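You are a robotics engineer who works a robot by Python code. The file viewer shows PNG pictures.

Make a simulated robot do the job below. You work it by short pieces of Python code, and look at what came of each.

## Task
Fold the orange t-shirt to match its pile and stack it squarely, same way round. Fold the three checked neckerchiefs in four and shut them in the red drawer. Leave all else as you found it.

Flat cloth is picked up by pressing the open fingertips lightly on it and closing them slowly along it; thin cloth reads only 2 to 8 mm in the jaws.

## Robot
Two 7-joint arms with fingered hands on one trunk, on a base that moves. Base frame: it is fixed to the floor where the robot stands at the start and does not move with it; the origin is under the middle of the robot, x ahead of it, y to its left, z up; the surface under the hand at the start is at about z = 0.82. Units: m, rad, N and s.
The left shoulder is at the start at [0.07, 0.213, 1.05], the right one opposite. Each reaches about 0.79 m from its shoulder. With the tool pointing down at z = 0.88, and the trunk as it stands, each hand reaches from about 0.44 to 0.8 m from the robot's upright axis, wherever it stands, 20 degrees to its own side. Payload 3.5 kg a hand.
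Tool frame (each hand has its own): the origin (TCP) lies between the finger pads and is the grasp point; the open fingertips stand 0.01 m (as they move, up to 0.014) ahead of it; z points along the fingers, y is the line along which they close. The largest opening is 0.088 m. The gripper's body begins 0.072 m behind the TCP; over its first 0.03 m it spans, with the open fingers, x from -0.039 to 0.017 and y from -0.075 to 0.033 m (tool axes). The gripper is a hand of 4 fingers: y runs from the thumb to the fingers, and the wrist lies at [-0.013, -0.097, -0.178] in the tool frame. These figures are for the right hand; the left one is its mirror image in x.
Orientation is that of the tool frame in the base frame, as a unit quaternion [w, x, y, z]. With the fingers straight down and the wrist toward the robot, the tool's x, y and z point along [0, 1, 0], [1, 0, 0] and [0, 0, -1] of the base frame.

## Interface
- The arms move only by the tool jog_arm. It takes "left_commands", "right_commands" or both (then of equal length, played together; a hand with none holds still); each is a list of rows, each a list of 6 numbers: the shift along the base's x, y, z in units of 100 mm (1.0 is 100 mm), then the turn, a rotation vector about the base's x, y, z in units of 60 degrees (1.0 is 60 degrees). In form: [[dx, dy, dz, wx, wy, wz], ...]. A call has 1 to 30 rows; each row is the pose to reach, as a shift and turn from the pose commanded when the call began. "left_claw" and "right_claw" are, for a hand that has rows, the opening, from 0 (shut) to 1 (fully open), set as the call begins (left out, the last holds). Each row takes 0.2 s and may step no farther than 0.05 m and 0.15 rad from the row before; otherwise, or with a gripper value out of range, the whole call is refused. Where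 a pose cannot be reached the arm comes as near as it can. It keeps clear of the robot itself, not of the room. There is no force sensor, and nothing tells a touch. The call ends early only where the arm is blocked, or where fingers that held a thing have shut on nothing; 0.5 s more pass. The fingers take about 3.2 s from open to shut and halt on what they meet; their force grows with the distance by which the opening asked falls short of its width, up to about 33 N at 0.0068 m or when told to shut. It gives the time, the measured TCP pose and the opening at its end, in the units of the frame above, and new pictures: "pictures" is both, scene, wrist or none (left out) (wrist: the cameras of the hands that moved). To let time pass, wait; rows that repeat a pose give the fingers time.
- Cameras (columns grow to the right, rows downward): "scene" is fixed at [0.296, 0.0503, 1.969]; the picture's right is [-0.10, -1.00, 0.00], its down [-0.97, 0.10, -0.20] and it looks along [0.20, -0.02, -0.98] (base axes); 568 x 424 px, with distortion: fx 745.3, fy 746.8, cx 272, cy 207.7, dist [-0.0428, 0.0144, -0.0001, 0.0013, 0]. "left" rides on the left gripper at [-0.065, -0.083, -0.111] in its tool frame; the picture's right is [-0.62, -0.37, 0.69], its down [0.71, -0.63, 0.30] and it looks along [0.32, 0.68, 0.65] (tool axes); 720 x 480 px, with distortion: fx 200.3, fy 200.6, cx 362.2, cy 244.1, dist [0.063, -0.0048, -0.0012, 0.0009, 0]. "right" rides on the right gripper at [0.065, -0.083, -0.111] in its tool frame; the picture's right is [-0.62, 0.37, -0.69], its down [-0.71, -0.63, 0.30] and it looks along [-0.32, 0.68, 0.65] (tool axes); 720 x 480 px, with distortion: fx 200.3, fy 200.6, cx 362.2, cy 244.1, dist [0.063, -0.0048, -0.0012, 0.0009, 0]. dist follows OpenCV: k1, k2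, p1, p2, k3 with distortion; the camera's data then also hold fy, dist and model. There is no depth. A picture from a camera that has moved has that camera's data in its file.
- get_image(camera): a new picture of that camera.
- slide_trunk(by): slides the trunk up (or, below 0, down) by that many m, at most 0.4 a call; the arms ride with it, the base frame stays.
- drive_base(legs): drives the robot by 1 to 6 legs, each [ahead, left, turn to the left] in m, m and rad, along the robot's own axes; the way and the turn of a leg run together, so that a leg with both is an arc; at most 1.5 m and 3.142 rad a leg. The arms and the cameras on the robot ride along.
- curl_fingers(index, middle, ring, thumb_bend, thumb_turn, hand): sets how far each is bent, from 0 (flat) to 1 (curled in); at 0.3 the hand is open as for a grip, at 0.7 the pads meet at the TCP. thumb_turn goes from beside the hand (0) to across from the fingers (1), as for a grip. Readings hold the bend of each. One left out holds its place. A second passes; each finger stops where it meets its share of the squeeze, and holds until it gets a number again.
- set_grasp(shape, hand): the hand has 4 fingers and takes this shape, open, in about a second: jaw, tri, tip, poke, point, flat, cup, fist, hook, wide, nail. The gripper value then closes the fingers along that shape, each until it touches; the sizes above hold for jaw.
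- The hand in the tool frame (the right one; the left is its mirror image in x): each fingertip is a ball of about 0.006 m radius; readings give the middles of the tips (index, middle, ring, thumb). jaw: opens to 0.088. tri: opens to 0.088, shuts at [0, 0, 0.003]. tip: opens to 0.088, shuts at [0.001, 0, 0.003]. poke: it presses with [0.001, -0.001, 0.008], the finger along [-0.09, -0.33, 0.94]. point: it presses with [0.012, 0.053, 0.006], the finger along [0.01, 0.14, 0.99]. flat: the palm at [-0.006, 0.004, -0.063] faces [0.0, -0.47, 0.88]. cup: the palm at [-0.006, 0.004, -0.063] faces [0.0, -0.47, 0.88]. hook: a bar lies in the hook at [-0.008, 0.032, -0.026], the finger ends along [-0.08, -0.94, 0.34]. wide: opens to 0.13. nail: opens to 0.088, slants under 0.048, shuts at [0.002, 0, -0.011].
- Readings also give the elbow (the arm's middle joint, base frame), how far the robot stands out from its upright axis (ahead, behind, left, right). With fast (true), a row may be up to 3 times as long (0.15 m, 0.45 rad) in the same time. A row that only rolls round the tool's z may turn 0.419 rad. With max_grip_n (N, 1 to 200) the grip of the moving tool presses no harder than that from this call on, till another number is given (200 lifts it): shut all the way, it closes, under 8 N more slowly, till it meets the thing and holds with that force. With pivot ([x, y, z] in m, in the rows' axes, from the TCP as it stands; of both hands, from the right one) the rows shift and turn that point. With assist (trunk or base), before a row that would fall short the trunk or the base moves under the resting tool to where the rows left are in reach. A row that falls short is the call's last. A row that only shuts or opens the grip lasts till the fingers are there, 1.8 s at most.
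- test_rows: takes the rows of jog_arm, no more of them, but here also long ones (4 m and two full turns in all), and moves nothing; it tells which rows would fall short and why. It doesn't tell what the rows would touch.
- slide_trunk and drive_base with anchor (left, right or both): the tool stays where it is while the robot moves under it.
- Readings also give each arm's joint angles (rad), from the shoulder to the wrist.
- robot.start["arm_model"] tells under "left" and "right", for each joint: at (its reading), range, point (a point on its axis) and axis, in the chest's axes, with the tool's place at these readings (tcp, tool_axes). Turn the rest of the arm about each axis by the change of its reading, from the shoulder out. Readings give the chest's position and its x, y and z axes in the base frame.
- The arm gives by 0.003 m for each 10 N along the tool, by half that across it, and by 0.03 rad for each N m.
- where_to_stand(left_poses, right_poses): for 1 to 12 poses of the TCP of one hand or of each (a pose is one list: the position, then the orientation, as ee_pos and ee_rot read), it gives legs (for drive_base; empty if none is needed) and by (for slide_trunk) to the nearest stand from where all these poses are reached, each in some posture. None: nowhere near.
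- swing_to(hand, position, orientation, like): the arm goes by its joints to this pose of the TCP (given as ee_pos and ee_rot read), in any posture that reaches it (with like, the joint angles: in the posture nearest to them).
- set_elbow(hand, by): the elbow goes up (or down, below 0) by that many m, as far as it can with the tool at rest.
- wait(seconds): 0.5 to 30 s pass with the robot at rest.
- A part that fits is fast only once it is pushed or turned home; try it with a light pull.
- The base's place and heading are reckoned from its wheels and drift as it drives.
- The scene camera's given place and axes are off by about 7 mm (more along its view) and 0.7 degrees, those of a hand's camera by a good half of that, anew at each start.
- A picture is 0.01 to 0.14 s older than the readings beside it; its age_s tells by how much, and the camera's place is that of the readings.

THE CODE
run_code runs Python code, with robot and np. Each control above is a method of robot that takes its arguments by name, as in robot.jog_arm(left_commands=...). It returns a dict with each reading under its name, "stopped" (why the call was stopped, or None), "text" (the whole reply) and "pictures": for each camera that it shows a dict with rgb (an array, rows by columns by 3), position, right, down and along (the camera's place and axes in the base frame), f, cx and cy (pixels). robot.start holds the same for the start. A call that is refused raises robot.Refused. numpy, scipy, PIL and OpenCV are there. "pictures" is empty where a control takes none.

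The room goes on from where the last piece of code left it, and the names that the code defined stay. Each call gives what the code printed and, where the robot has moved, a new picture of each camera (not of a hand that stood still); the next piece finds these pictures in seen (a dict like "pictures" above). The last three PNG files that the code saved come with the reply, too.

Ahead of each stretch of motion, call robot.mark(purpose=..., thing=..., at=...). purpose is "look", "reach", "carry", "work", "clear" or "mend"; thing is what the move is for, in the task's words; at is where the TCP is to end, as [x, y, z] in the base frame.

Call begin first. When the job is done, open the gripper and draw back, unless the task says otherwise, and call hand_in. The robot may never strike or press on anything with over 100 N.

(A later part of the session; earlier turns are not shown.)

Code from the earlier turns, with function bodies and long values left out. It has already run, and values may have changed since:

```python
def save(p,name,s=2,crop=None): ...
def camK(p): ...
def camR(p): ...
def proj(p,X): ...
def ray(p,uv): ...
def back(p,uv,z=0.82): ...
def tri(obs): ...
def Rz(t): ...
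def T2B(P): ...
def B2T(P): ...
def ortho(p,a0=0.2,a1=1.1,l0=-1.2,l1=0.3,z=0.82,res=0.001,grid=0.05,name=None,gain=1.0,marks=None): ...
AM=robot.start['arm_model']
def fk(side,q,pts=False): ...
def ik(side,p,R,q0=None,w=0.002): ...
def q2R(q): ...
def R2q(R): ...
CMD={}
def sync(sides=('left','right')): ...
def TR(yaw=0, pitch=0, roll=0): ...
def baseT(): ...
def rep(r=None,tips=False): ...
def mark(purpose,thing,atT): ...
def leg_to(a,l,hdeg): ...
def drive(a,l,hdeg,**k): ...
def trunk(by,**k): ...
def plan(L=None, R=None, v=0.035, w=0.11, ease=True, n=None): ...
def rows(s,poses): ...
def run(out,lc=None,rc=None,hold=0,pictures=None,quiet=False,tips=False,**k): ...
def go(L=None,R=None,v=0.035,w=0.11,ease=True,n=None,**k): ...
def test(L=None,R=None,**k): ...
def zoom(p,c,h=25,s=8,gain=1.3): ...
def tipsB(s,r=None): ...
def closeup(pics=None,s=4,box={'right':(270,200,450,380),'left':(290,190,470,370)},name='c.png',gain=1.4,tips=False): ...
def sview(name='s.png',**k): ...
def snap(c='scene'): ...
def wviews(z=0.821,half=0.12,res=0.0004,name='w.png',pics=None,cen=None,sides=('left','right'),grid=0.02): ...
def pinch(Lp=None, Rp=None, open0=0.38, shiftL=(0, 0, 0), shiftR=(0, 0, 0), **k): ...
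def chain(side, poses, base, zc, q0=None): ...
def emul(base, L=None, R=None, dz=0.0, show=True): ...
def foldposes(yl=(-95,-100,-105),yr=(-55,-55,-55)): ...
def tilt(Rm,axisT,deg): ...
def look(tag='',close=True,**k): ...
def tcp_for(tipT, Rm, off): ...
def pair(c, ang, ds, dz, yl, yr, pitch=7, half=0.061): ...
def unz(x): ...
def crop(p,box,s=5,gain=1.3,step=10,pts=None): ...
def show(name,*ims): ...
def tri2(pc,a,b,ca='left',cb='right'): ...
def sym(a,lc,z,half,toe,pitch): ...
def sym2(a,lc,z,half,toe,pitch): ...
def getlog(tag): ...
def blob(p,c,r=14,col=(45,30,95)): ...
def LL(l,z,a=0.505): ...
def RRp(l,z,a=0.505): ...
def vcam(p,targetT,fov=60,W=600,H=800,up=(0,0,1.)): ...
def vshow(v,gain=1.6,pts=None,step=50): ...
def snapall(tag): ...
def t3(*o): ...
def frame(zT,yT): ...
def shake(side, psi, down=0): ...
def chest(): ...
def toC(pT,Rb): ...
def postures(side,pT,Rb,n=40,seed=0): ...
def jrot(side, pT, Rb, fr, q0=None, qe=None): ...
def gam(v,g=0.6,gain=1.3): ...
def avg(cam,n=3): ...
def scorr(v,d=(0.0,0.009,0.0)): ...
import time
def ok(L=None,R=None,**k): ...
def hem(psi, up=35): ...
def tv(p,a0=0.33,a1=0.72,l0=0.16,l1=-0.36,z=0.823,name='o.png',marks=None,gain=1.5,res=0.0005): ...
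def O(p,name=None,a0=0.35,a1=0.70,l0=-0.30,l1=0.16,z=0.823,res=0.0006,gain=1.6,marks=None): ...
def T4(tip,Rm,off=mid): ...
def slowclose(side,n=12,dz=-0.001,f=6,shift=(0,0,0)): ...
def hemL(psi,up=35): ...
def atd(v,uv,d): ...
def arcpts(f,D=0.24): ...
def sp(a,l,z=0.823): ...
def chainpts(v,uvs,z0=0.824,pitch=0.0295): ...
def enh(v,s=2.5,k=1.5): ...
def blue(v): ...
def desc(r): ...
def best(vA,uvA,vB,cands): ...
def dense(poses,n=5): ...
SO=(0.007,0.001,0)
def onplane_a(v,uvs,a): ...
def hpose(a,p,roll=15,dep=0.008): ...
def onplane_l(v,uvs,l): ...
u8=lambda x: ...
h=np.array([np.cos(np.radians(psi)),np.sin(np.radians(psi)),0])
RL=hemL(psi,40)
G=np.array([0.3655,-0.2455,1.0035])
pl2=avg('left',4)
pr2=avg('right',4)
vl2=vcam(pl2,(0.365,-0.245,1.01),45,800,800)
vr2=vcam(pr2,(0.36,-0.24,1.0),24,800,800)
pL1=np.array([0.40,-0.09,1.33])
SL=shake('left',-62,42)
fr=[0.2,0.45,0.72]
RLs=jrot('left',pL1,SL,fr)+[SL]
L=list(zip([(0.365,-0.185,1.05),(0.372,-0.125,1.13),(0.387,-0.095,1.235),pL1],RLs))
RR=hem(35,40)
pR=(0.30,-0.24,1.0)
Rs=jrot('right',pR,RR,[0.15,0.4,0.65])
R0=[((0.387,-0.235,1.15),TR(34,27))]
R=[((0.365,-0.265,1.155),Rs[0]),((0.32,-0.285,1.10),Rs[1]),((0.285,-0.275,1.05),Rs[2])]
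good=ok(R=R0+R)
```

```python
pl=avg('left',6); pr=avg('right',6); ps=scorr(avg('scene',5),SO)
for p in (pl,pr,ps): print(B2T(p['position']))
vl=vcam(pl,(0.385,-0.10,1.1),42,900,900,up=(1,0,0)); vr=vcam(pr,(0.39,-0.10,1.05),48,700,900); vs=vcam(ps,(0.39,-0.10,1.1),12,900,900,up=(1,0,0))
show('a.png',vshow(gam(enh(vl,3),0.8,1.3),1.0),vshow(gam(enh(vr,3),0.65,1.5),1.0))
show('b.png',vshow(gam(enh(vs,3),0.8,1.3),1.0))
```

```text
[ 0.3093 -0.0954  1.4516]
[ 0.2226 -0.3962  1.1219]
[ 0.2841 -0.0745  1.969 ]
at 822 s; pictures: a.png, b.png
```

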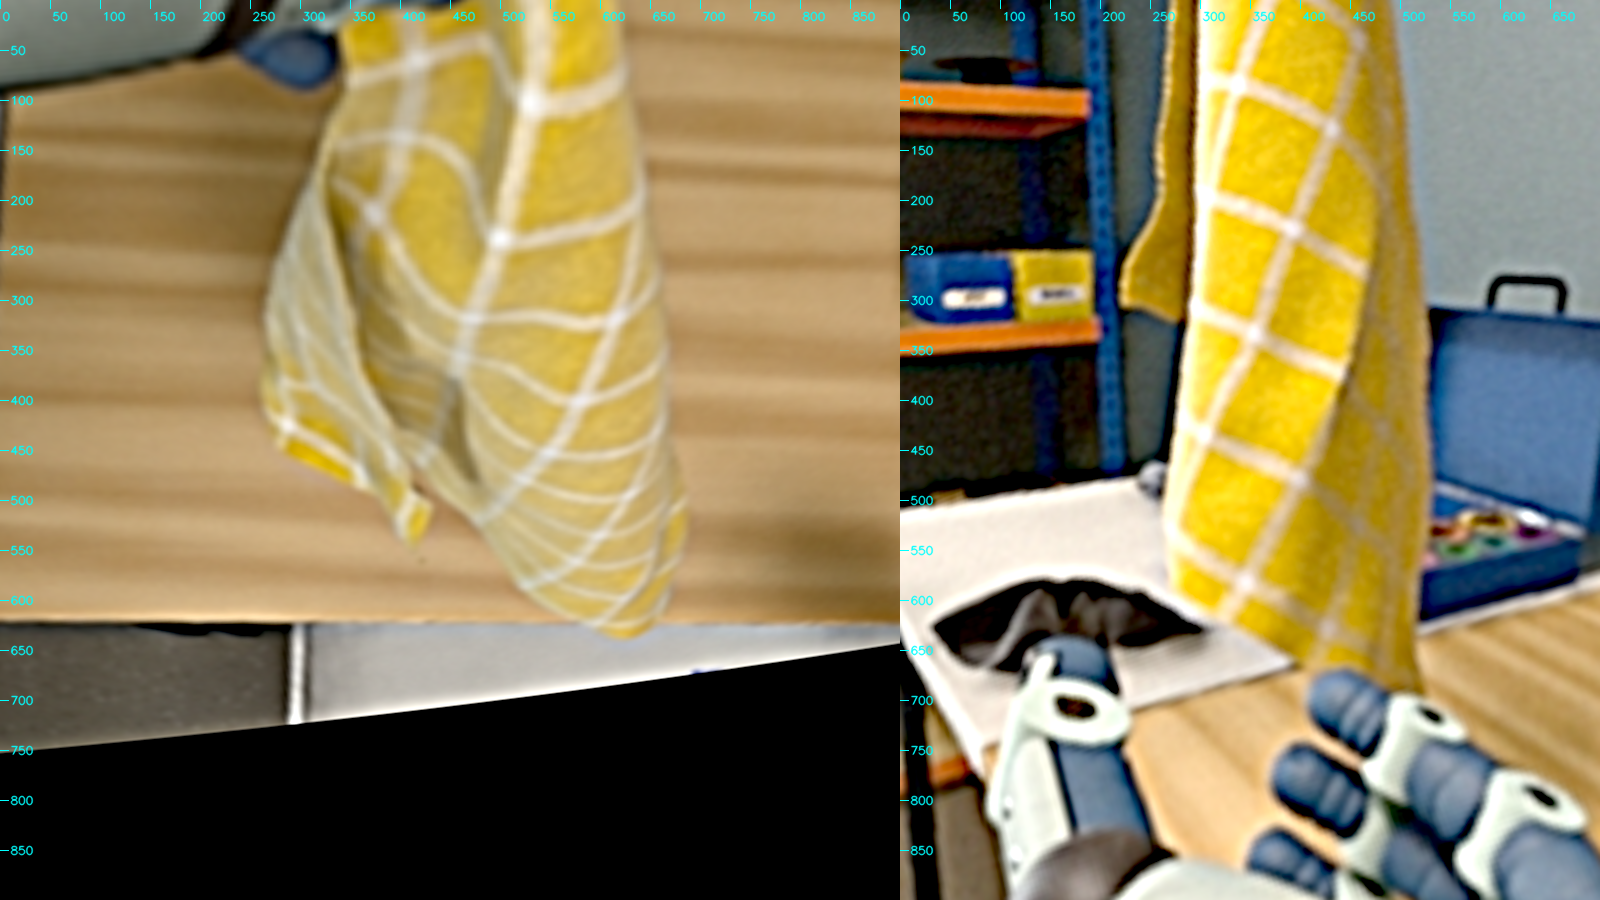

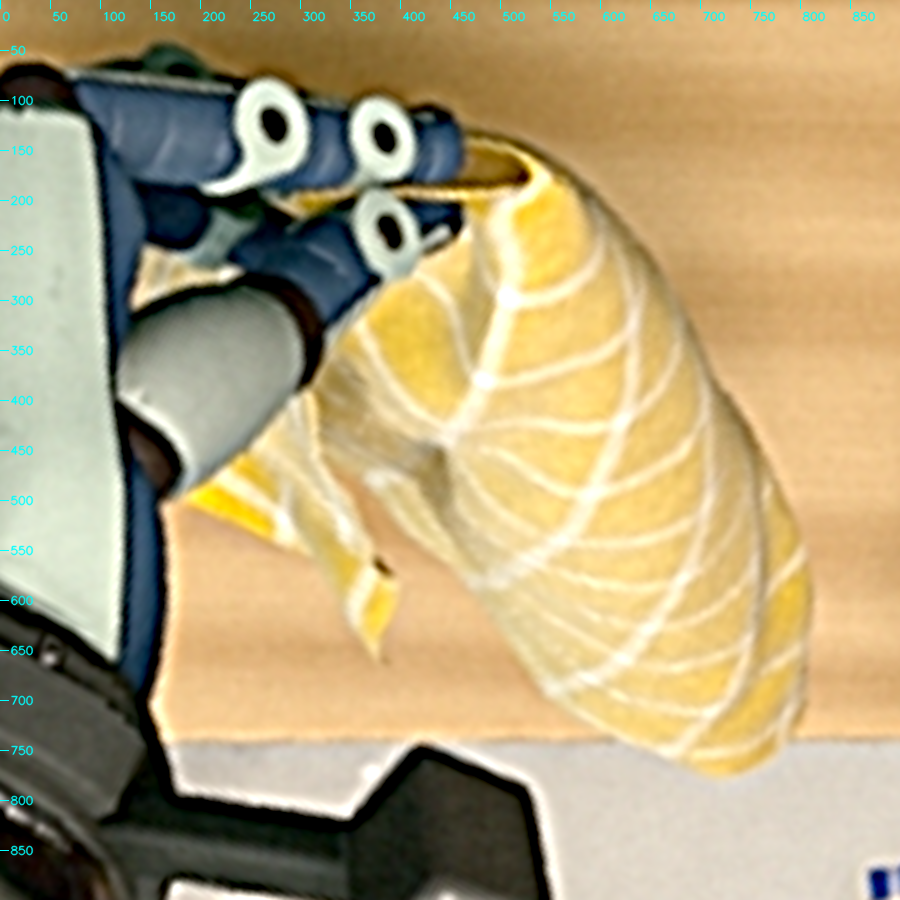

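```python
am=robot.start['arm_model']['left']
print([ (np.round(j['range'],2).tolist()) for j in am['joints']] if 'joints' in am else am.keys())
for pos in [(0.40,-0.09,1.33),(0.36,-0.09,1.33),(0.33,-0.06,1.33)]:
    for ps_,dn in [(-110,45),(-130,50),(-150,55),(-150,40),(-170,55)]:
        L=[(pos,shake('left',ps_,dn))]
        import io,contextlib
        with contextlib.redirect_stdout(io.StringIO()) as f: g=ok(L)
        print(pos,ps_,dn,g,f.getvalue()[:110].replace('\n',' '))
```

```text
dict_keys(['at', 'range', 'point', 'axis', 'slides', 'tcp', 'tool_axes'])
(0.4, -0.09, 1.33) -110 45 True 
(0.4, -0.09, 1.33) -130 50 False left hand would fall short: row 13, 14 (row 13: the arm is stretched; short by 0.002 m and 0.07 rad; the last 
(0.4, -0.09, 1.33) -150 55 False left hand would fall short: row 13, 14, 15, 16, 17 (row 13: the arm is stretched; short by 0.001 m and 0.14 ra
(0.4, -0.09, 1.33) -150 40 False left hand would fall short: row 13, 14, 15, 16, 17 (row 13: the arm is stretched; short by 0.002 m and 0.157 r
(0.4, -0.09, 1.33) -170 55 False left hand would fall short: row 13, 14, 15, 16, 17, 18, 19, 20, 21 (row 13: the arm is stretched; short by 0.0
(0.36, -0.09, 1.33) -110 45 True 
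(0.36, -0.09, 1.33) -130 50 True 
(0.36, -0.09, 1.33) -150 55 False left hand would fall short: row 15, 16, 17 (row 15: the arm is stretched; short by 0.002 m and 0.122 rad; the 
(0.36, -0.09, 1.33) -150 40 False left hand would fall short: row 14, 15, 16, 17 (row 14: the arm is stretched; short by 0.002 m and 0.07 rad; t
(0.36, -0.09, 1.33) -170 55 False left hand would fall short: row 15, 16, 17, 18, 19, 20, 21 (row 15: the arm is stretched; short by 0.001 m and
(0.33, -0.06, 1.33) -110 45 True 
(0.33, -0.06, 1.33) -130 50 True 
(0.33, -0.06, 1.33) -150 55 True 
(0.33, -0.06, 1.33) -150 40 True 
(0.33, -0.06, 1.33) -170 55 False left hand would fall short: row 17, 18, 19, 20, 21 (row 17: the arm is stretched; short by 0.005 m and 0.157 r
at 822 s; pictures: scene
```

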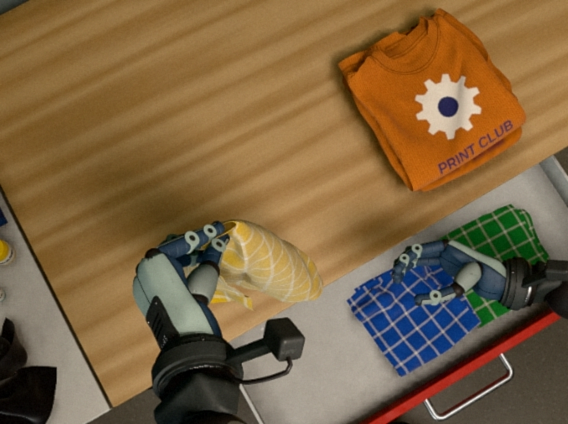

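```python
L=[((0.365,-0.075,1.33),shake('left',-105,44)),((0.33,-0.06,1.33),shake('left',-150,46))]
good=ok(L); print(good)
if good:
    mark('carry','yellow neckerchief',L[-1][0])
    r=go(L,v=0.03,w=0.10); time.sleep(2)
    pl=avg('left',5); pr=avg('right',6); ps=scorr(avg('scene',4),SO)
    c=(0.32,-0.07,1.09)
    vl=vcam(pl,c,45,650,900,up=(1,0,0)); vr=vcam(pr,c,62,650,900); vs=vcam(ps,c,14,650,900,up=(1,0,0))
    show('a.png',vshow(gam(enh(vl,3),0.8,1.3),1.0),vshow(gam(enh(vr,3),0.7,1.4),1.0),vshow(gam(enh(vs,3),0.8,1.3),1.0))
    for p in (pl,pr,ps): print(B2T(p['position']))
```

```text
True
t=826.4 stopped=None base [-0.1828 -0.0982 -0.0396] chest z 1.1519
  left [ 0.3323 -0.0607  1.3305] err [ 0.0023 -0.0007  0.0005] rerr [0.001 0.002 0.001] w 0.0 q [2.152, 0.072, 1.114, 0.241, -0.012, -1.878, -0.18]
  right [ 0.2853 -0.2758  1.0494] err [ 0.0003 -0.0008 -0.0006] rerr [0.002 0.002 0.004] w 0.0317 q [1.758, 1.445, 0.932, 2.133, -0.258, -0.229, 0.183]
[0.3174 0.0274 1.4551]
[ 0.2227 -0.3965  1.122 ]
[ 0.2841 -0.0745  1.969 ]
at 827 s; pictures: scene, left, a.png
```

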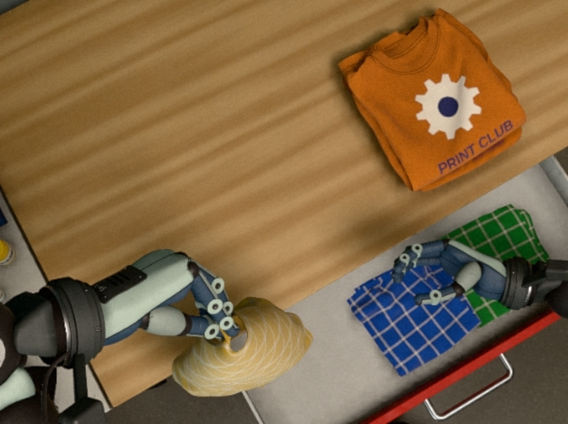

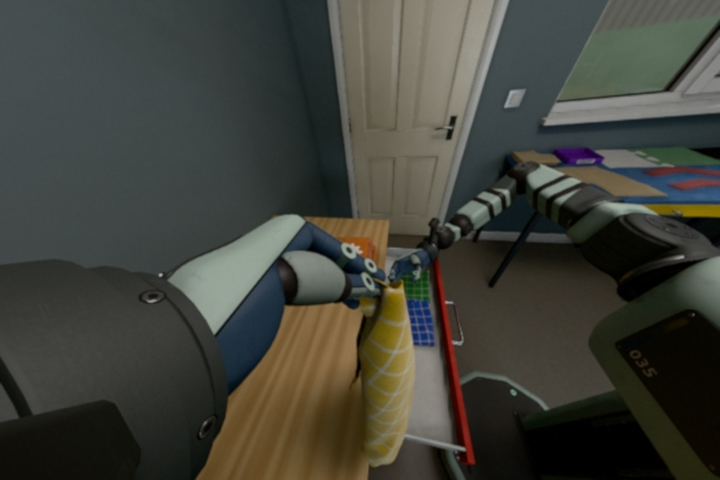

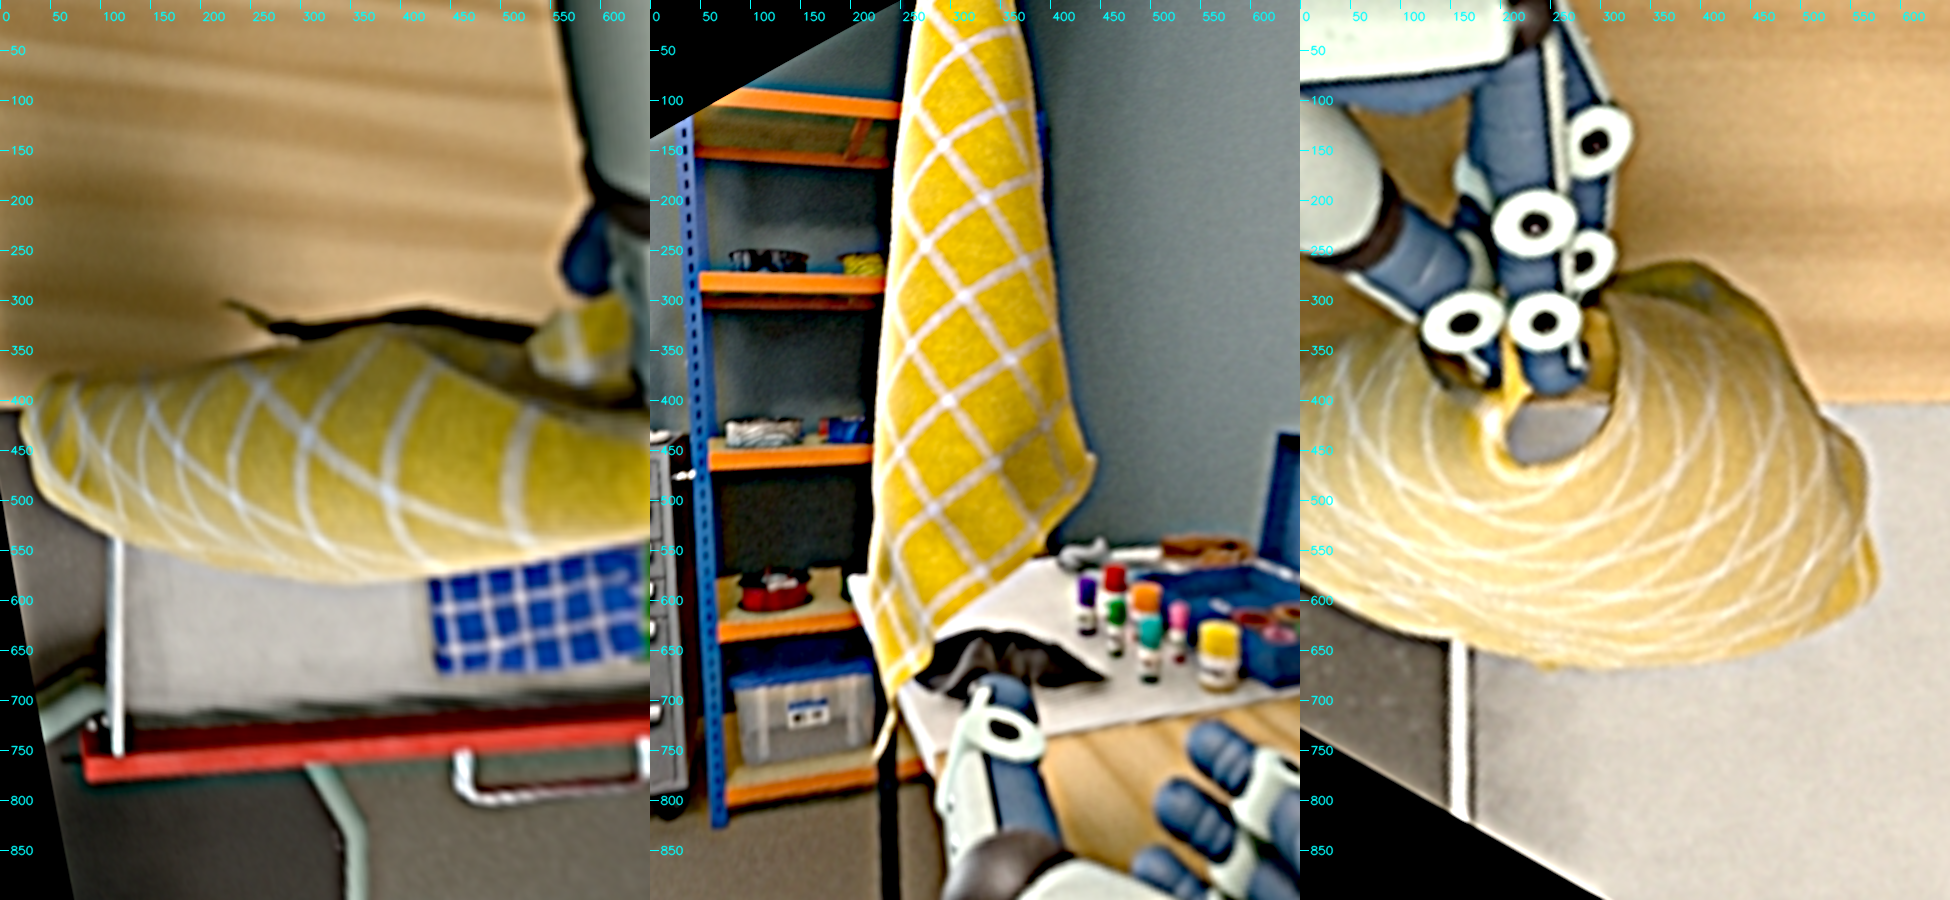

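```python
print(AM['left']['range'],AM['right']['range'])
vl=vcam(pl,(0.35,-0.05,1.07),30,1000,600,up=(1,0,0)); vr=vcam(pr,(0.33,-0.08,1.04),44,700,900); vs=vcam(ps,(0.33,-0.06,1.06),11,1000,700,up=(1,0,0))
show('a.png',vshow(gam(enh(vl,3),0.5,1.5),1.0),vshow(gam(enh(vr,3),0.7,1.4),1.0))
show('b.png',vshow(gam(enh(vs,3),0.6,1.3),1.0))
```

```text
[[-1.15192, 2.96706], [-0.40143, 2.56563], [-2.56563, 2.56563], [0.03491, 2.51327], [-1.46608, 1.46608], [-2.00713, 2.00713], [-3.00197, 3.00197]] [[-1.15192, 2.96706], [-0.40143, 2.56563], [-2.56563, 2.56563], [0.03491, 2.51327], [-1.46608, 1.46608], [-2.00713, 2.00713], [-3.00197, 3.00197]]
at 827 s; pictures: a.png, b.png
```

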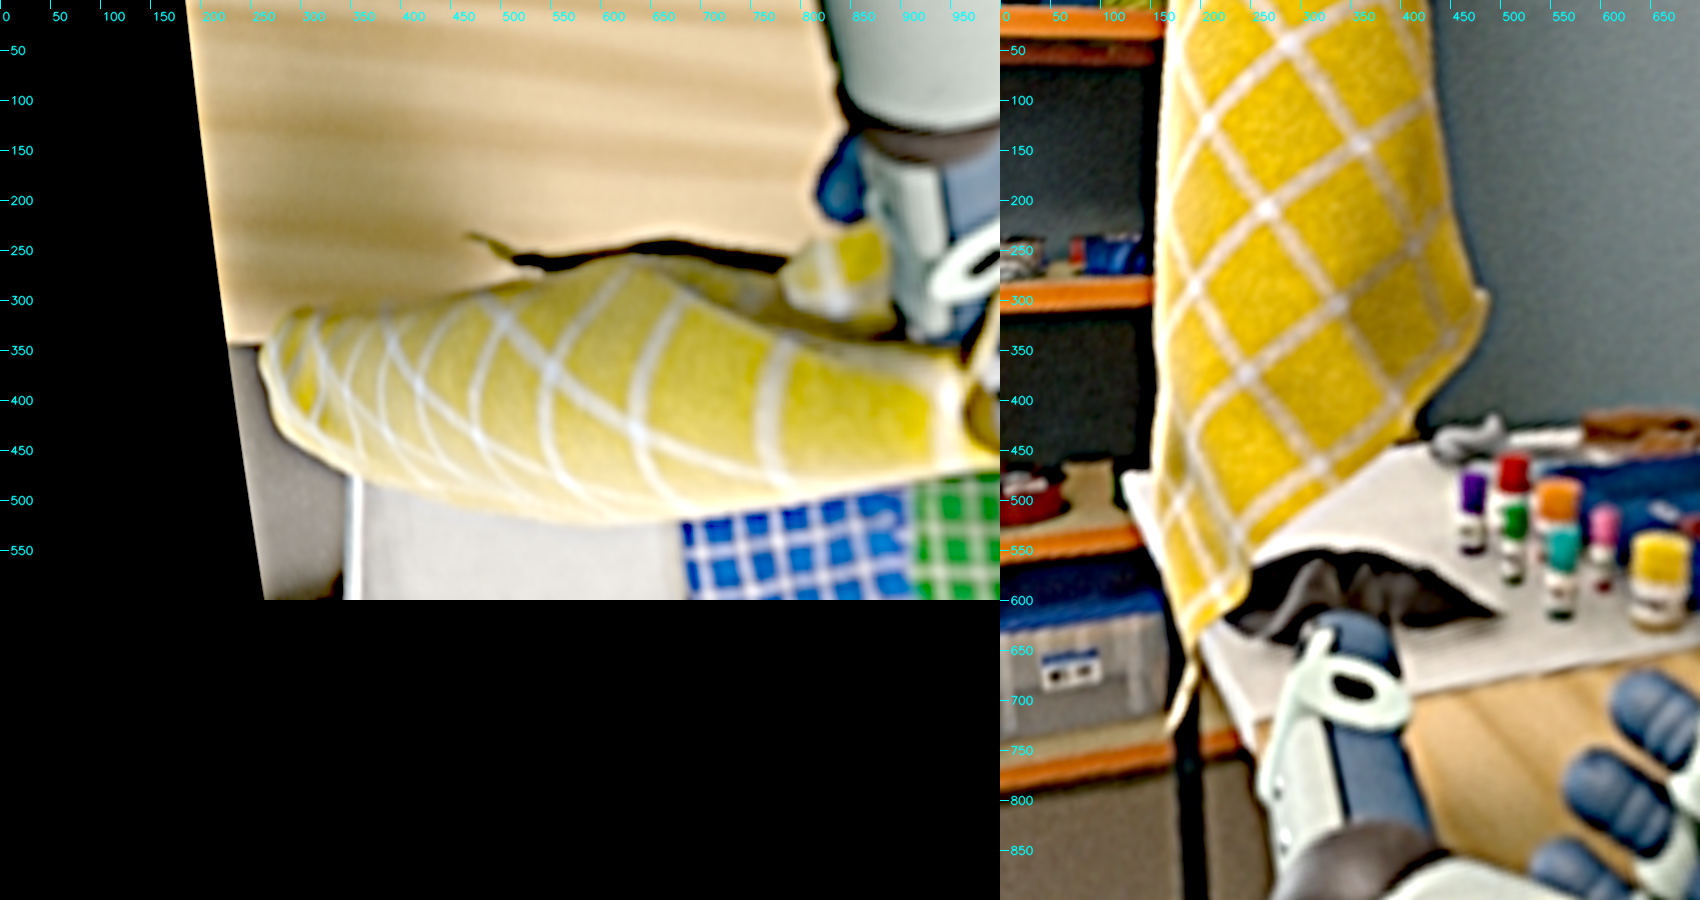

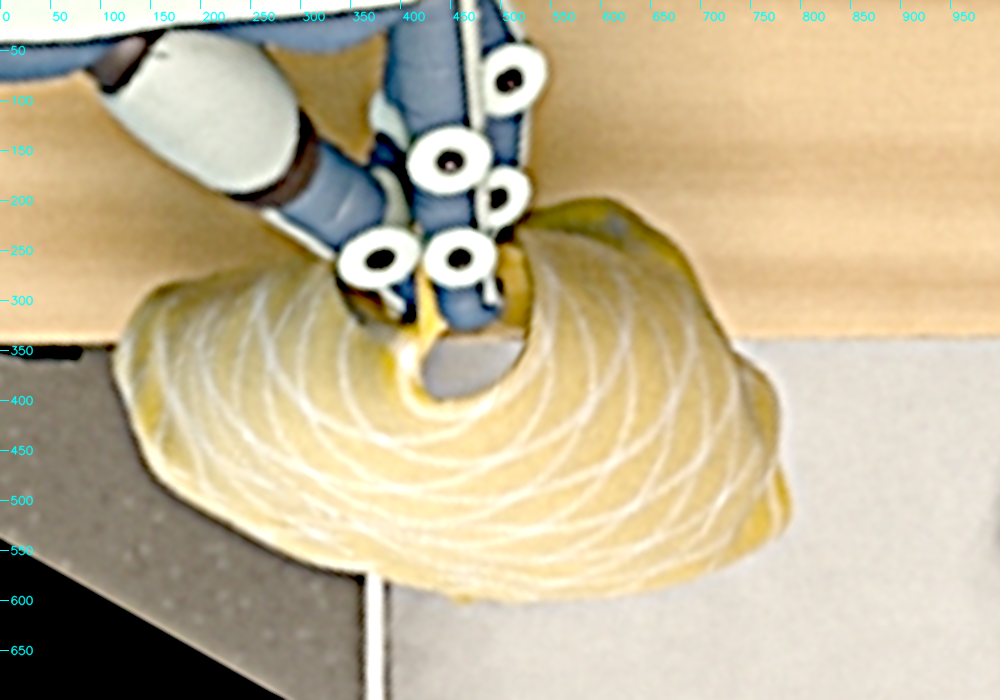

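```python
b=baseT()
cur=(B2T(CMD['left'][0]),CMD['left'][1])
for pos in [(0.33,-0.06,1.30),(0.28,-0.08,1.29),(0.24,-0.10,1.29),(0.28,-0.03,1.29)]:
    out=[]
    for ps_,dn in [(-150,70),(-150,90),(-135,95),(-170,70),(-170,85),(-185,60),(-185,80)]:
        e,m,Q=chain('left',dense([cur,(pos,shake('left',ps_,dn))],8),b,1.152)
        out.append('%d/%d:%.3f,%.2f'%(ps_,dn,e,m))
    print(pos,out)
curR=(B2T(CMD['right'][0]),CMD['right'][1])
for pos in [(0.33,-0.12,1.02),(0.28,-0.14,1.01),(0.24,-0.16,1.01)]:
    out=[]
    for ps_ in (80,100,115,130,145):
        e,m,Q=chain('right',dense([curR,(pos,hem(ps_,40))],10),b,1.152)
        out.append('%d:%.3f,%.2f'%(ps_,e,m))
    print(pos,out)
```

```text
(0.33, -0.06, 1.3) ['-150/70:0.000,0.22', '-150/90:0.000,0.24', '-135/95:0.000,0.10', '-170/70:0.003,0.06', '-170/85:0.000,0.11', '-185/60:0.036,0.02', '-185/80:0.008,0.02']
(0.28, -0.08, 1.29) ['-150/70:0.000,0.29', '-150/90:0.000,0.10', '-135/95:0.000,0.02', '-170/70:0.000,0.21', '-170/85:0.000,0.24', '-185/60:0.002,0.02', '-185/80:0.000,0.16']
(0.24, -0.1, 1.29) ['-150/70:0.000,0.24', '-150/90:0.000,0.02', '-135/95:0.000,0.02', '-170/70:0.000,0.27', '-170/85:0.000,0.22', '-185/60:0.000,0.18', '-185/80:0.000,0.23']
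(0.28, -0.03, 1.29) ['-150/70:0.000,0.29', '-150/90:0.000,0.05', '-135/95:0.000,0.02', '-170/70:0.000,0.21', '-170/85:0.000,0.24', '-185/60:0.003,0.02', '-185/80:0.000,0.16']
(0.33, -0.12, 1.02) ['80:0.000,0.42', '100:0.000,0.44', '115:0.000,0.45', '130:0.002,0.02', '145:0.040,0.02']
(0.28, -0.14, 1.01) ['80:0.000,0.41', '100:0.000,0.43', '115:0.000,0.44', '130:0.000,0.28', '145:0.013,0.02']
(0.24, -0.16, 1.01) ['80:0.000,0.39', '100:0.000,0.41', '115:0.000,0.43', '130:0.000,0.39', '145:0.000,0.08']
at 827 s; pictures: none, as the robot has not moved
```

```python
L=[((0.30,-0.07,1.315),shake('left',-163,65)),((0.275,-0.08,1.30),shake('left',-178,84))]
good=ok(L); print(good)
if good:
    mark('carry','yellow neckerchief',L[-1][0])
    r=go(L,v=0.03,w=0.09); time.sleep(2)
    pl=avg('left',5); pr=avg('right',6); ps=scorr(avg('scene',4),SO)
    c=(0.27,-0.09,1.05)
    vl=vcam(pl,c,45,650,900,up=(1,0,0)); vr=vcam(pr,c,66,650,900); vs=vcam(ps,c,14,650,900,up=(1,0,0))
    show('a.png',vshow(gam(enh(vl,3),0.8,1.3),1.0),vshow(gam(enh(vr,3),0.7,1.4),1.0),vshow(gam(enh(vs,3),0.8,1.3),1.0))
    for p in (pl,pr,ps): print(B2T(p['position']))
```

```text
True
t=829.6 stopped=None base [-0.1828 -0.0982 -0.0396] chest z 1.152
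  left [ 0.2766 -0.0799  1.3002] err [0.0016 0.0001 0.0002] rerr [-0.005  0.001  0.   ] w 0.0 q [2.538, 0.222, 0.761, 1.011, -0.536, -1.484, -0.45]
  right [ 0.2858 -0.2749  1.0497] err [ 0.0008  0.0001 -0.0003] rerr [0.    0.001 0.004] w 0.0317 q [1.756, 1.443, 0.932, 2.131, -0.26, -0.229, 0.183]
[0.2204 0.0016 1.4164]
[ 0.2227 -0.3965  1.122 ]
[ 0.2841 -0.0745  1.969 ]
at 834 s; pictures: scene, left, a.png
```

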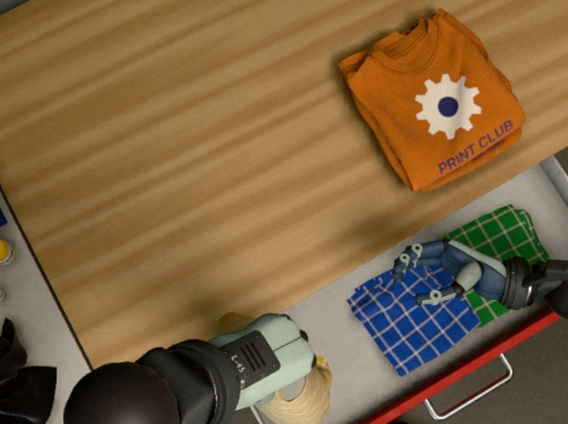

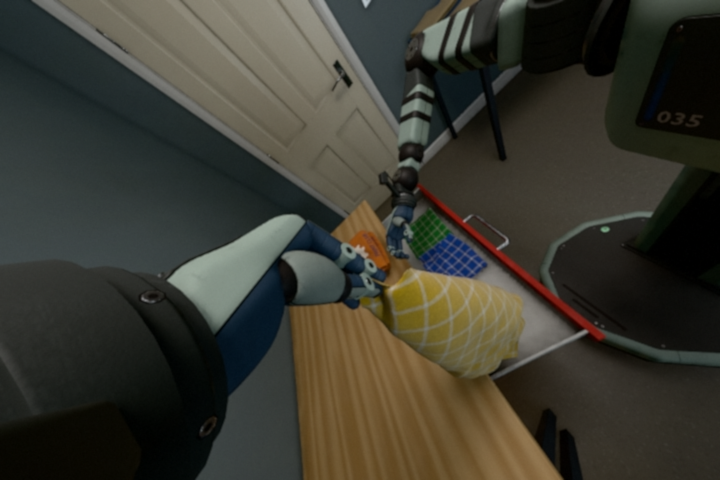

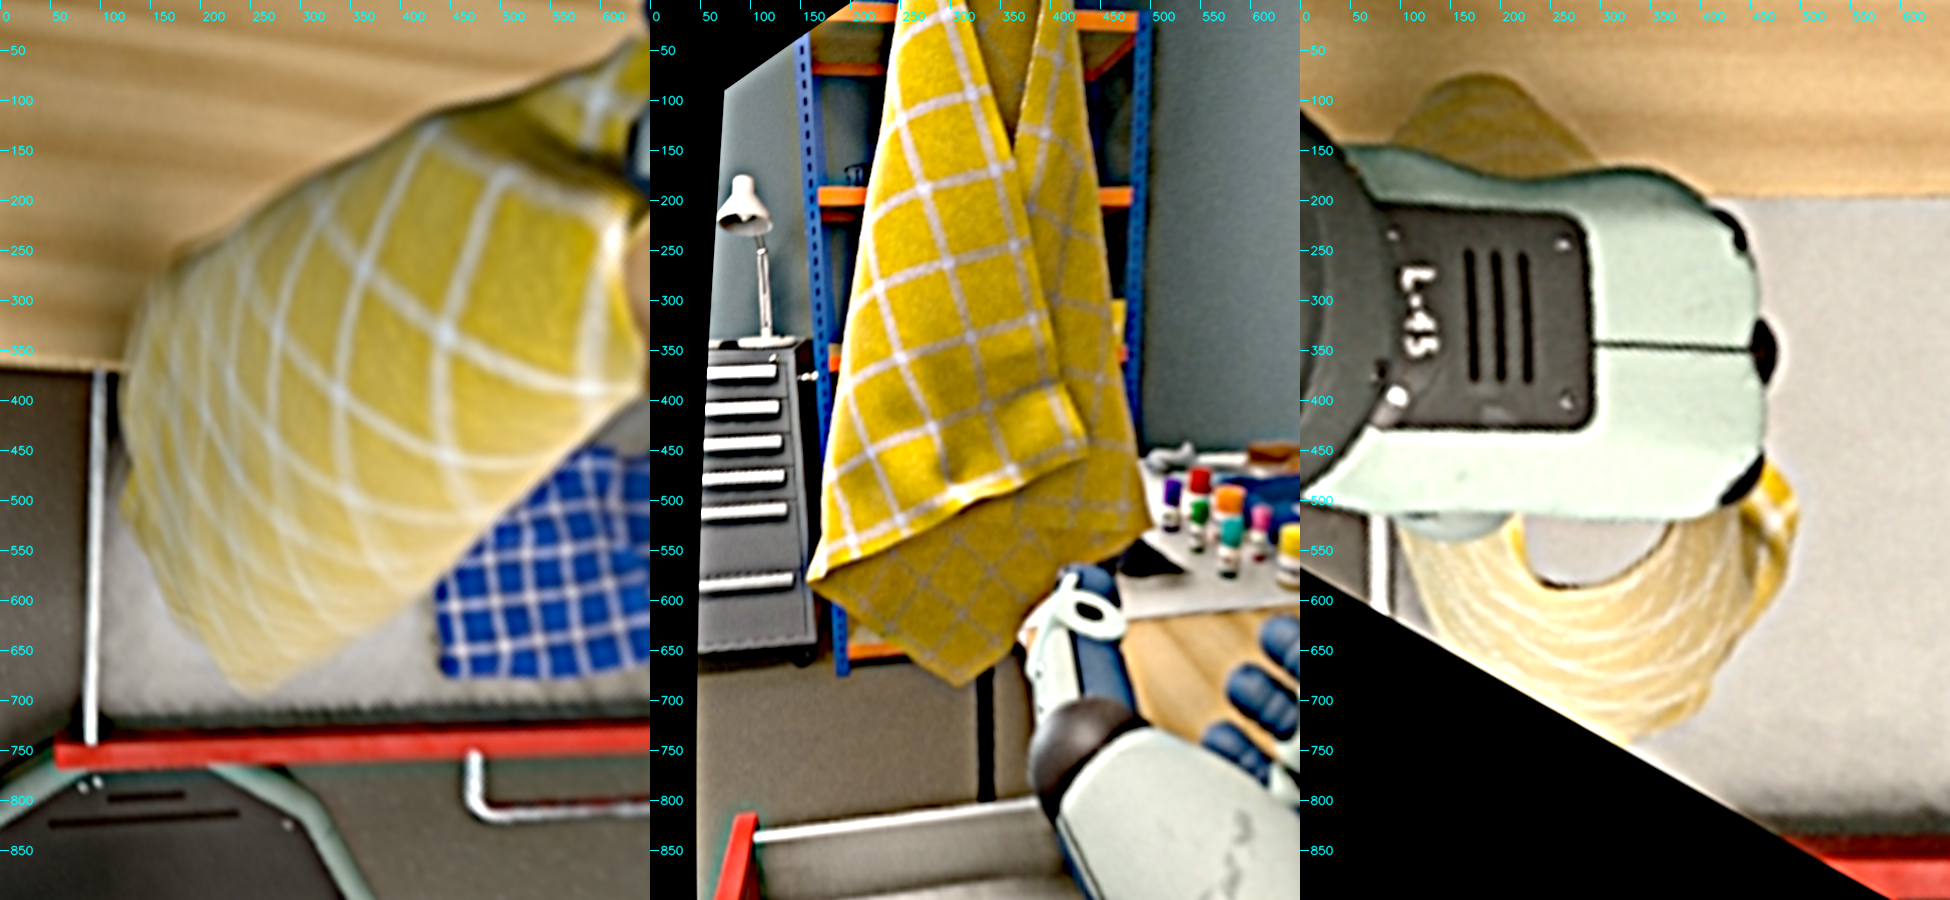

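```python
pr=avg('right',8); ps=scorr(avg('scene',5),SO)
vr=vcam(pr,(0.29,-0.125,1.05),36,900,900); vs=vcam(ps,(0.27,-0.12,1.04),7,800,900,up=(1,0,0))
show('a.png',vshow(gam(enh(vr,3),0.7,1.4),1.0),vshow(gam(enh(vs,3),0.7,1.3),1.0))
```

```text
at 834 s; pictures: a.png
```

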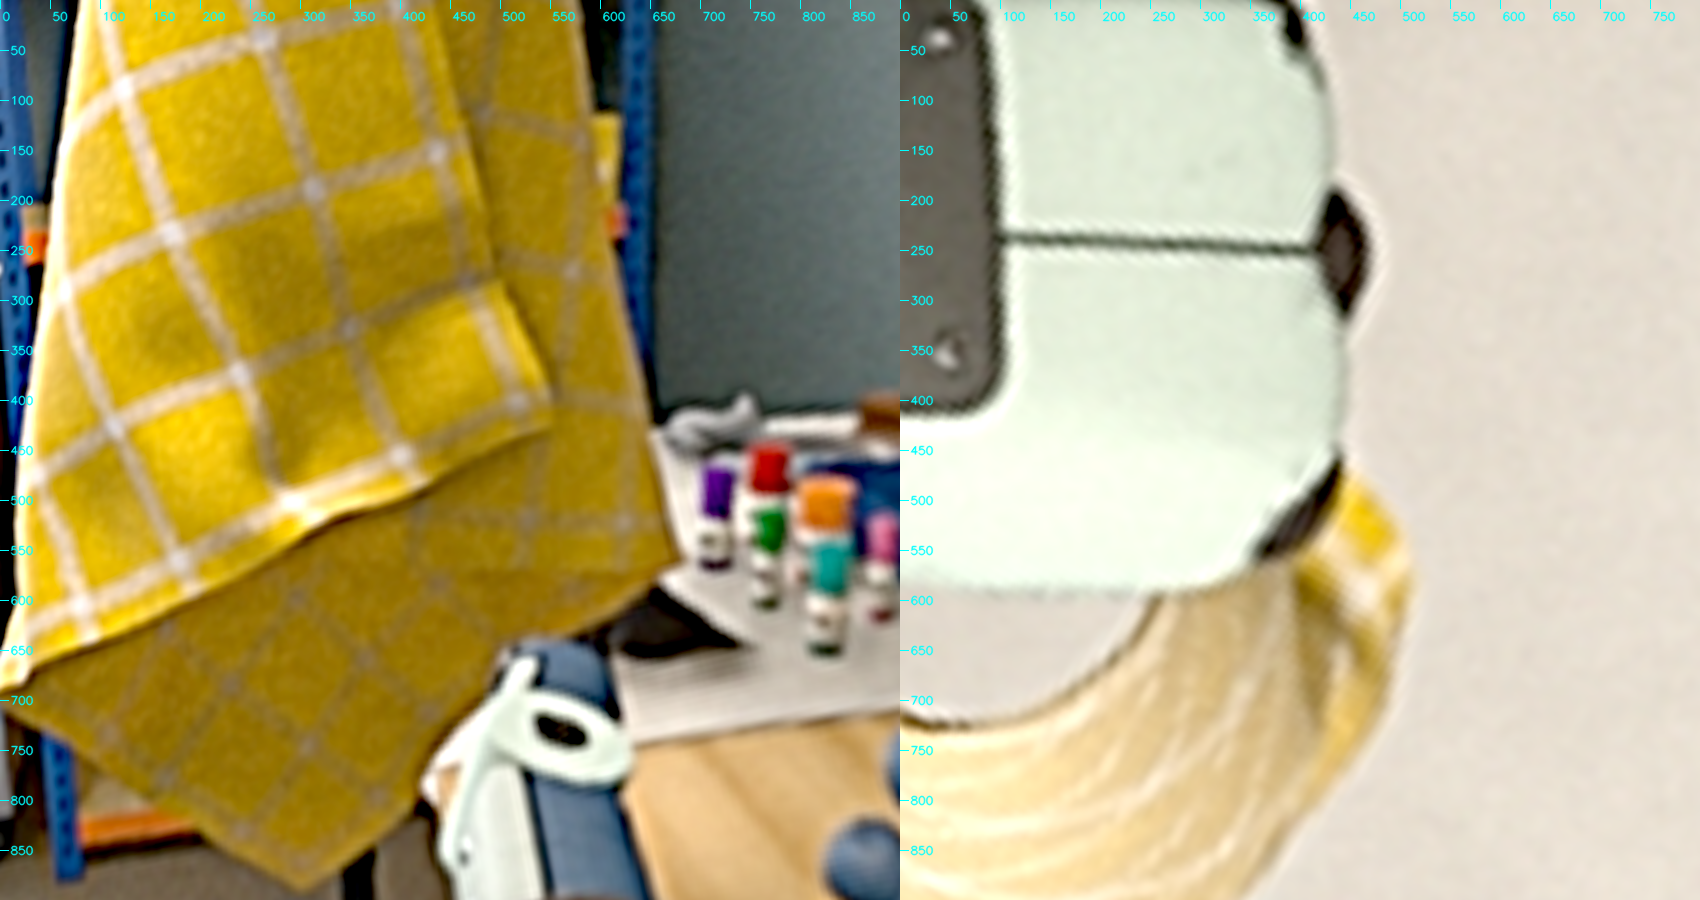

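```python
from scipy.optimize import least_squares
def gridfit(v,g,d0=0.28,pitch=0.03):
    K=list(g); c=v['position']; D=np.array([v['along']+(g[k][0]-v['cx'])/v['f']*v['right']+(g[k][1]-v['cy'])/v['f']*v['down'] for k in K]); ix={k:i for i,k in enumerate(K)}
    def res(d):
        P=c+D*d[:,None]; r=[]
        for (i,j) in K:
            for di,dj,L in((1,0,1),(0,1,1),(1,1,2**.5),(1,-1,2**.5)):
                if (i+di,j+dj) in ix: r.append(np.linalg.norm(P[ix[i,j]]-P[ix[i+di,j+dj]])-L*pitch)
            for di,dj in((1,0),(0,1)):
                if (i+di,j+dj) in ix and (i-di,j-dj) in ix: r.append(0.04*(d[ix[i+di,j+dj]]+d[ix[i-di,j-dj]]-2*d[ix[i,j]]))
        return r
    out=[]
    rng=np.random.default_rng(0)
    for t in range(30):
        s=least_squares(res,d0+rng.normal(0,0.012,len(K))); out.append((s.cost,s.x))
    out.sort(key=lambda o:o[0]); 
    for cst,d in out[:1]+out[8:9]+out[16:17]:
        P=B2T(c+D*d[:,None]); print('cost %.2g'%cst,{k:np.round(P[ix[k]],3).tolist() for k in K[:9]})
    P=B2T(c+D*out[0][1][:,None]); return {k:P[ix[k]] for k in K}
g={(0,0):(520,405),(1,0):(473,285),(0,1):(402,457),(1,1):(352,328),(0,2):(293,502),(2,0):(438,152),(3,0):(405,15),(2,1):(313,190),(3,1):(263,40),(1,2):(240,372),(2,2):(172,232),(3,2):(122,88),(0,3):(180,563),(1,3):(117,425),(2,3):(65,290),(0,4):(82,610),(1,4):(37,475)}
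P=gridfit(vr,g,0.3)
for k in [(0,0),(0,1),(0,2),(0,3)]: t3((vr,g[k]),(vs,(460,590)))
```

```text
cost 1.5e-05 {(0, 0): [0.31, -0.108, 1.055], (1, 0): [0.301, -0.102, 1.081], (0, 1): [0.282, -0.116, 1.047], (1, 1): [0.273, -0.109, 1.074], (0, 2): [0.256, -0.133, 1.043], (2, 0): [0.293, -0.102, 1.11], (3, 0): [0.286, -0.102, 1.138], (2, 1): [0.265, -0.109, 1.103], (3, 1): [0.256, -0.105, 1.132]}
cost 2.7e-05 {(0, 0): [0.308, -0.116, 1.057], (1, 0): [0.302, -0.098, 1.081], (0, 1): [0.284, -0.105, 1.044], (1, 1): [0.274, -0.099, 1.072], (0, 2): [0.258, -0.118, 1.039], (2, 0): [0.294, -0.099, 1.11], (3, 0): [0.287, -0.099, 1.138], (2, 1): [0.266, -0.103, 1.102], (3, 1): [0.257, -0.101, 1.133]}
cost 3.2e-05 {(0, 0): [0.309, -0.114, 1.056], (1, 0): [0.3, -0.105, 1.082], (0, 1): [0.28, -0.123, 1.048], (1, 1): [0.271, -0.116, 1.075], (0, 2): [0.259, -0.106, 1.035], (2, 0): [0.293, -0.104, 1.11], (3, 0): [0.286, -0.102, 1.138], (2, 1): [0.265, -0.111, 1.103], (3, 1): [0.256, -0.105, 1.132]}
[ 0.2767 -0.1335  1.0629] [0.0247 0.0247] dist to hands [0.243 0.142]
[ 0.2654 -0.1297  1.0514] [0.0131 0.0131] dist to hands [0.254 0.147]
[ 0.2544 -0.1278  1.042 ] [0.0021 0.0021] dist to hands [0.264 0.151]
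[ 0.2427 -0.1277  1.0303] [0.0092 0.0092] dist to hands [0.276 0.155]
at 834 s; pictures: none, as the robot has not moved
```

```python
def hemg(h,u,up=40):
    h=np.array(h,float); h/=np.linalg.norm(h); u=np.array(u,float); u-=h*(u@h); u/=np.linalg.norm(u); a=np.radians(up)
    return frame(h*np.cos(a)+u*np.sin(a),h*np.sin(a)-u*np.cos(a)),h,u
psi=np.radians(98); rr=np.radians(48)
hh=np.array([np.cos(psi),np.sin(psi),0]); tt=np.array([-np.sin(psi),np.cos(psi),0])
RR,h,u=hemg(hh,tt*np.sin(rr)+np.array([0,0,np.cos(rr)]))
print(np.round(B2T(RR[:,2]),2),np.round(B2T(RR[:,1]),2),u)
G=np.array([0.300,-0.111,1.0605]); pre=G-0.055*h-0.019*u
good=ok(R=[(pre,RR),(G-0.02*u,RR),(G,RR)]); print(pre,good)
vr0=vr
if good:
    mark('reach','yellow neckerchief',G)
    r=go(R=[(pre,RR)],v=0.03,tips=True)
    pr=avg('right',6); ps=scorr(avg('scene',4),SO)
    vr=vcam(pr,(0.295,-0.11,1.06),48,900,900); vs=vcam(ps,(0.29,-0.14,1.05),7,800,900,up=(1,0,0))
    tp=np.vstack([B2T(tipsB('right')),G,P[0,0],P[1,1]])
    show('a.png',vshow(gam(enh(vr,3),0.7,1.4),1.0,tp),vshow(gam(enh(vs,3),0.7,1.3),1.0,tp)); print(B2T(pr['position']))
```

```text
[-0.58  0.69  0.43] [ 0.47  0.72 -0.51] [-0.7359 -0.1034  0.6691]
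[ 0.3216 -0.1635  1.0478] True
t=836.2 stopped=None base [-0.1828 -0.0982 -0.0396] chest z 1.1513
  left [ 0.2761 -0.0797  1.2999] err [ 0.0011  0.0003 -0.0001] rerr [-0.004  0.003  0.   ] w 0.0 q [2.543, 0.222, 0.761, 1.014, -0.536, -1.482, -0.447]
     bend [0.7, 0.69, 0.72, 0.7, 1.0] tipsT [[0.269, -0.0809, 1.298], [0.284, -0.0823, 1.2933], [0.299, -0.0779, 1.2976], [0.2777, -0.0776, 1.2967]]
  right [ 0.3221 -0.1636  1.0478] err [ 0.0004 -0.0001  0.    ] rerr [-0.003  0.001  0.004] w 0.0317 q [1.393, 0.705, 1.293, 1.26, -0.464, -1.182, 0.773]
     bend [0.54, 0.54, 0.55, 0.57, 1.0] tipsT [[0.3338, -0.1439, 1.0415], [0.3248, -0.1454, 1.0304], [0.318, -0.1502, 1.0196], [0.3105, -0.1786, 1.061]]
[ 0.3906 -0.2942  1.0929]
at 836 s; pictures: scene, right, a.png
```

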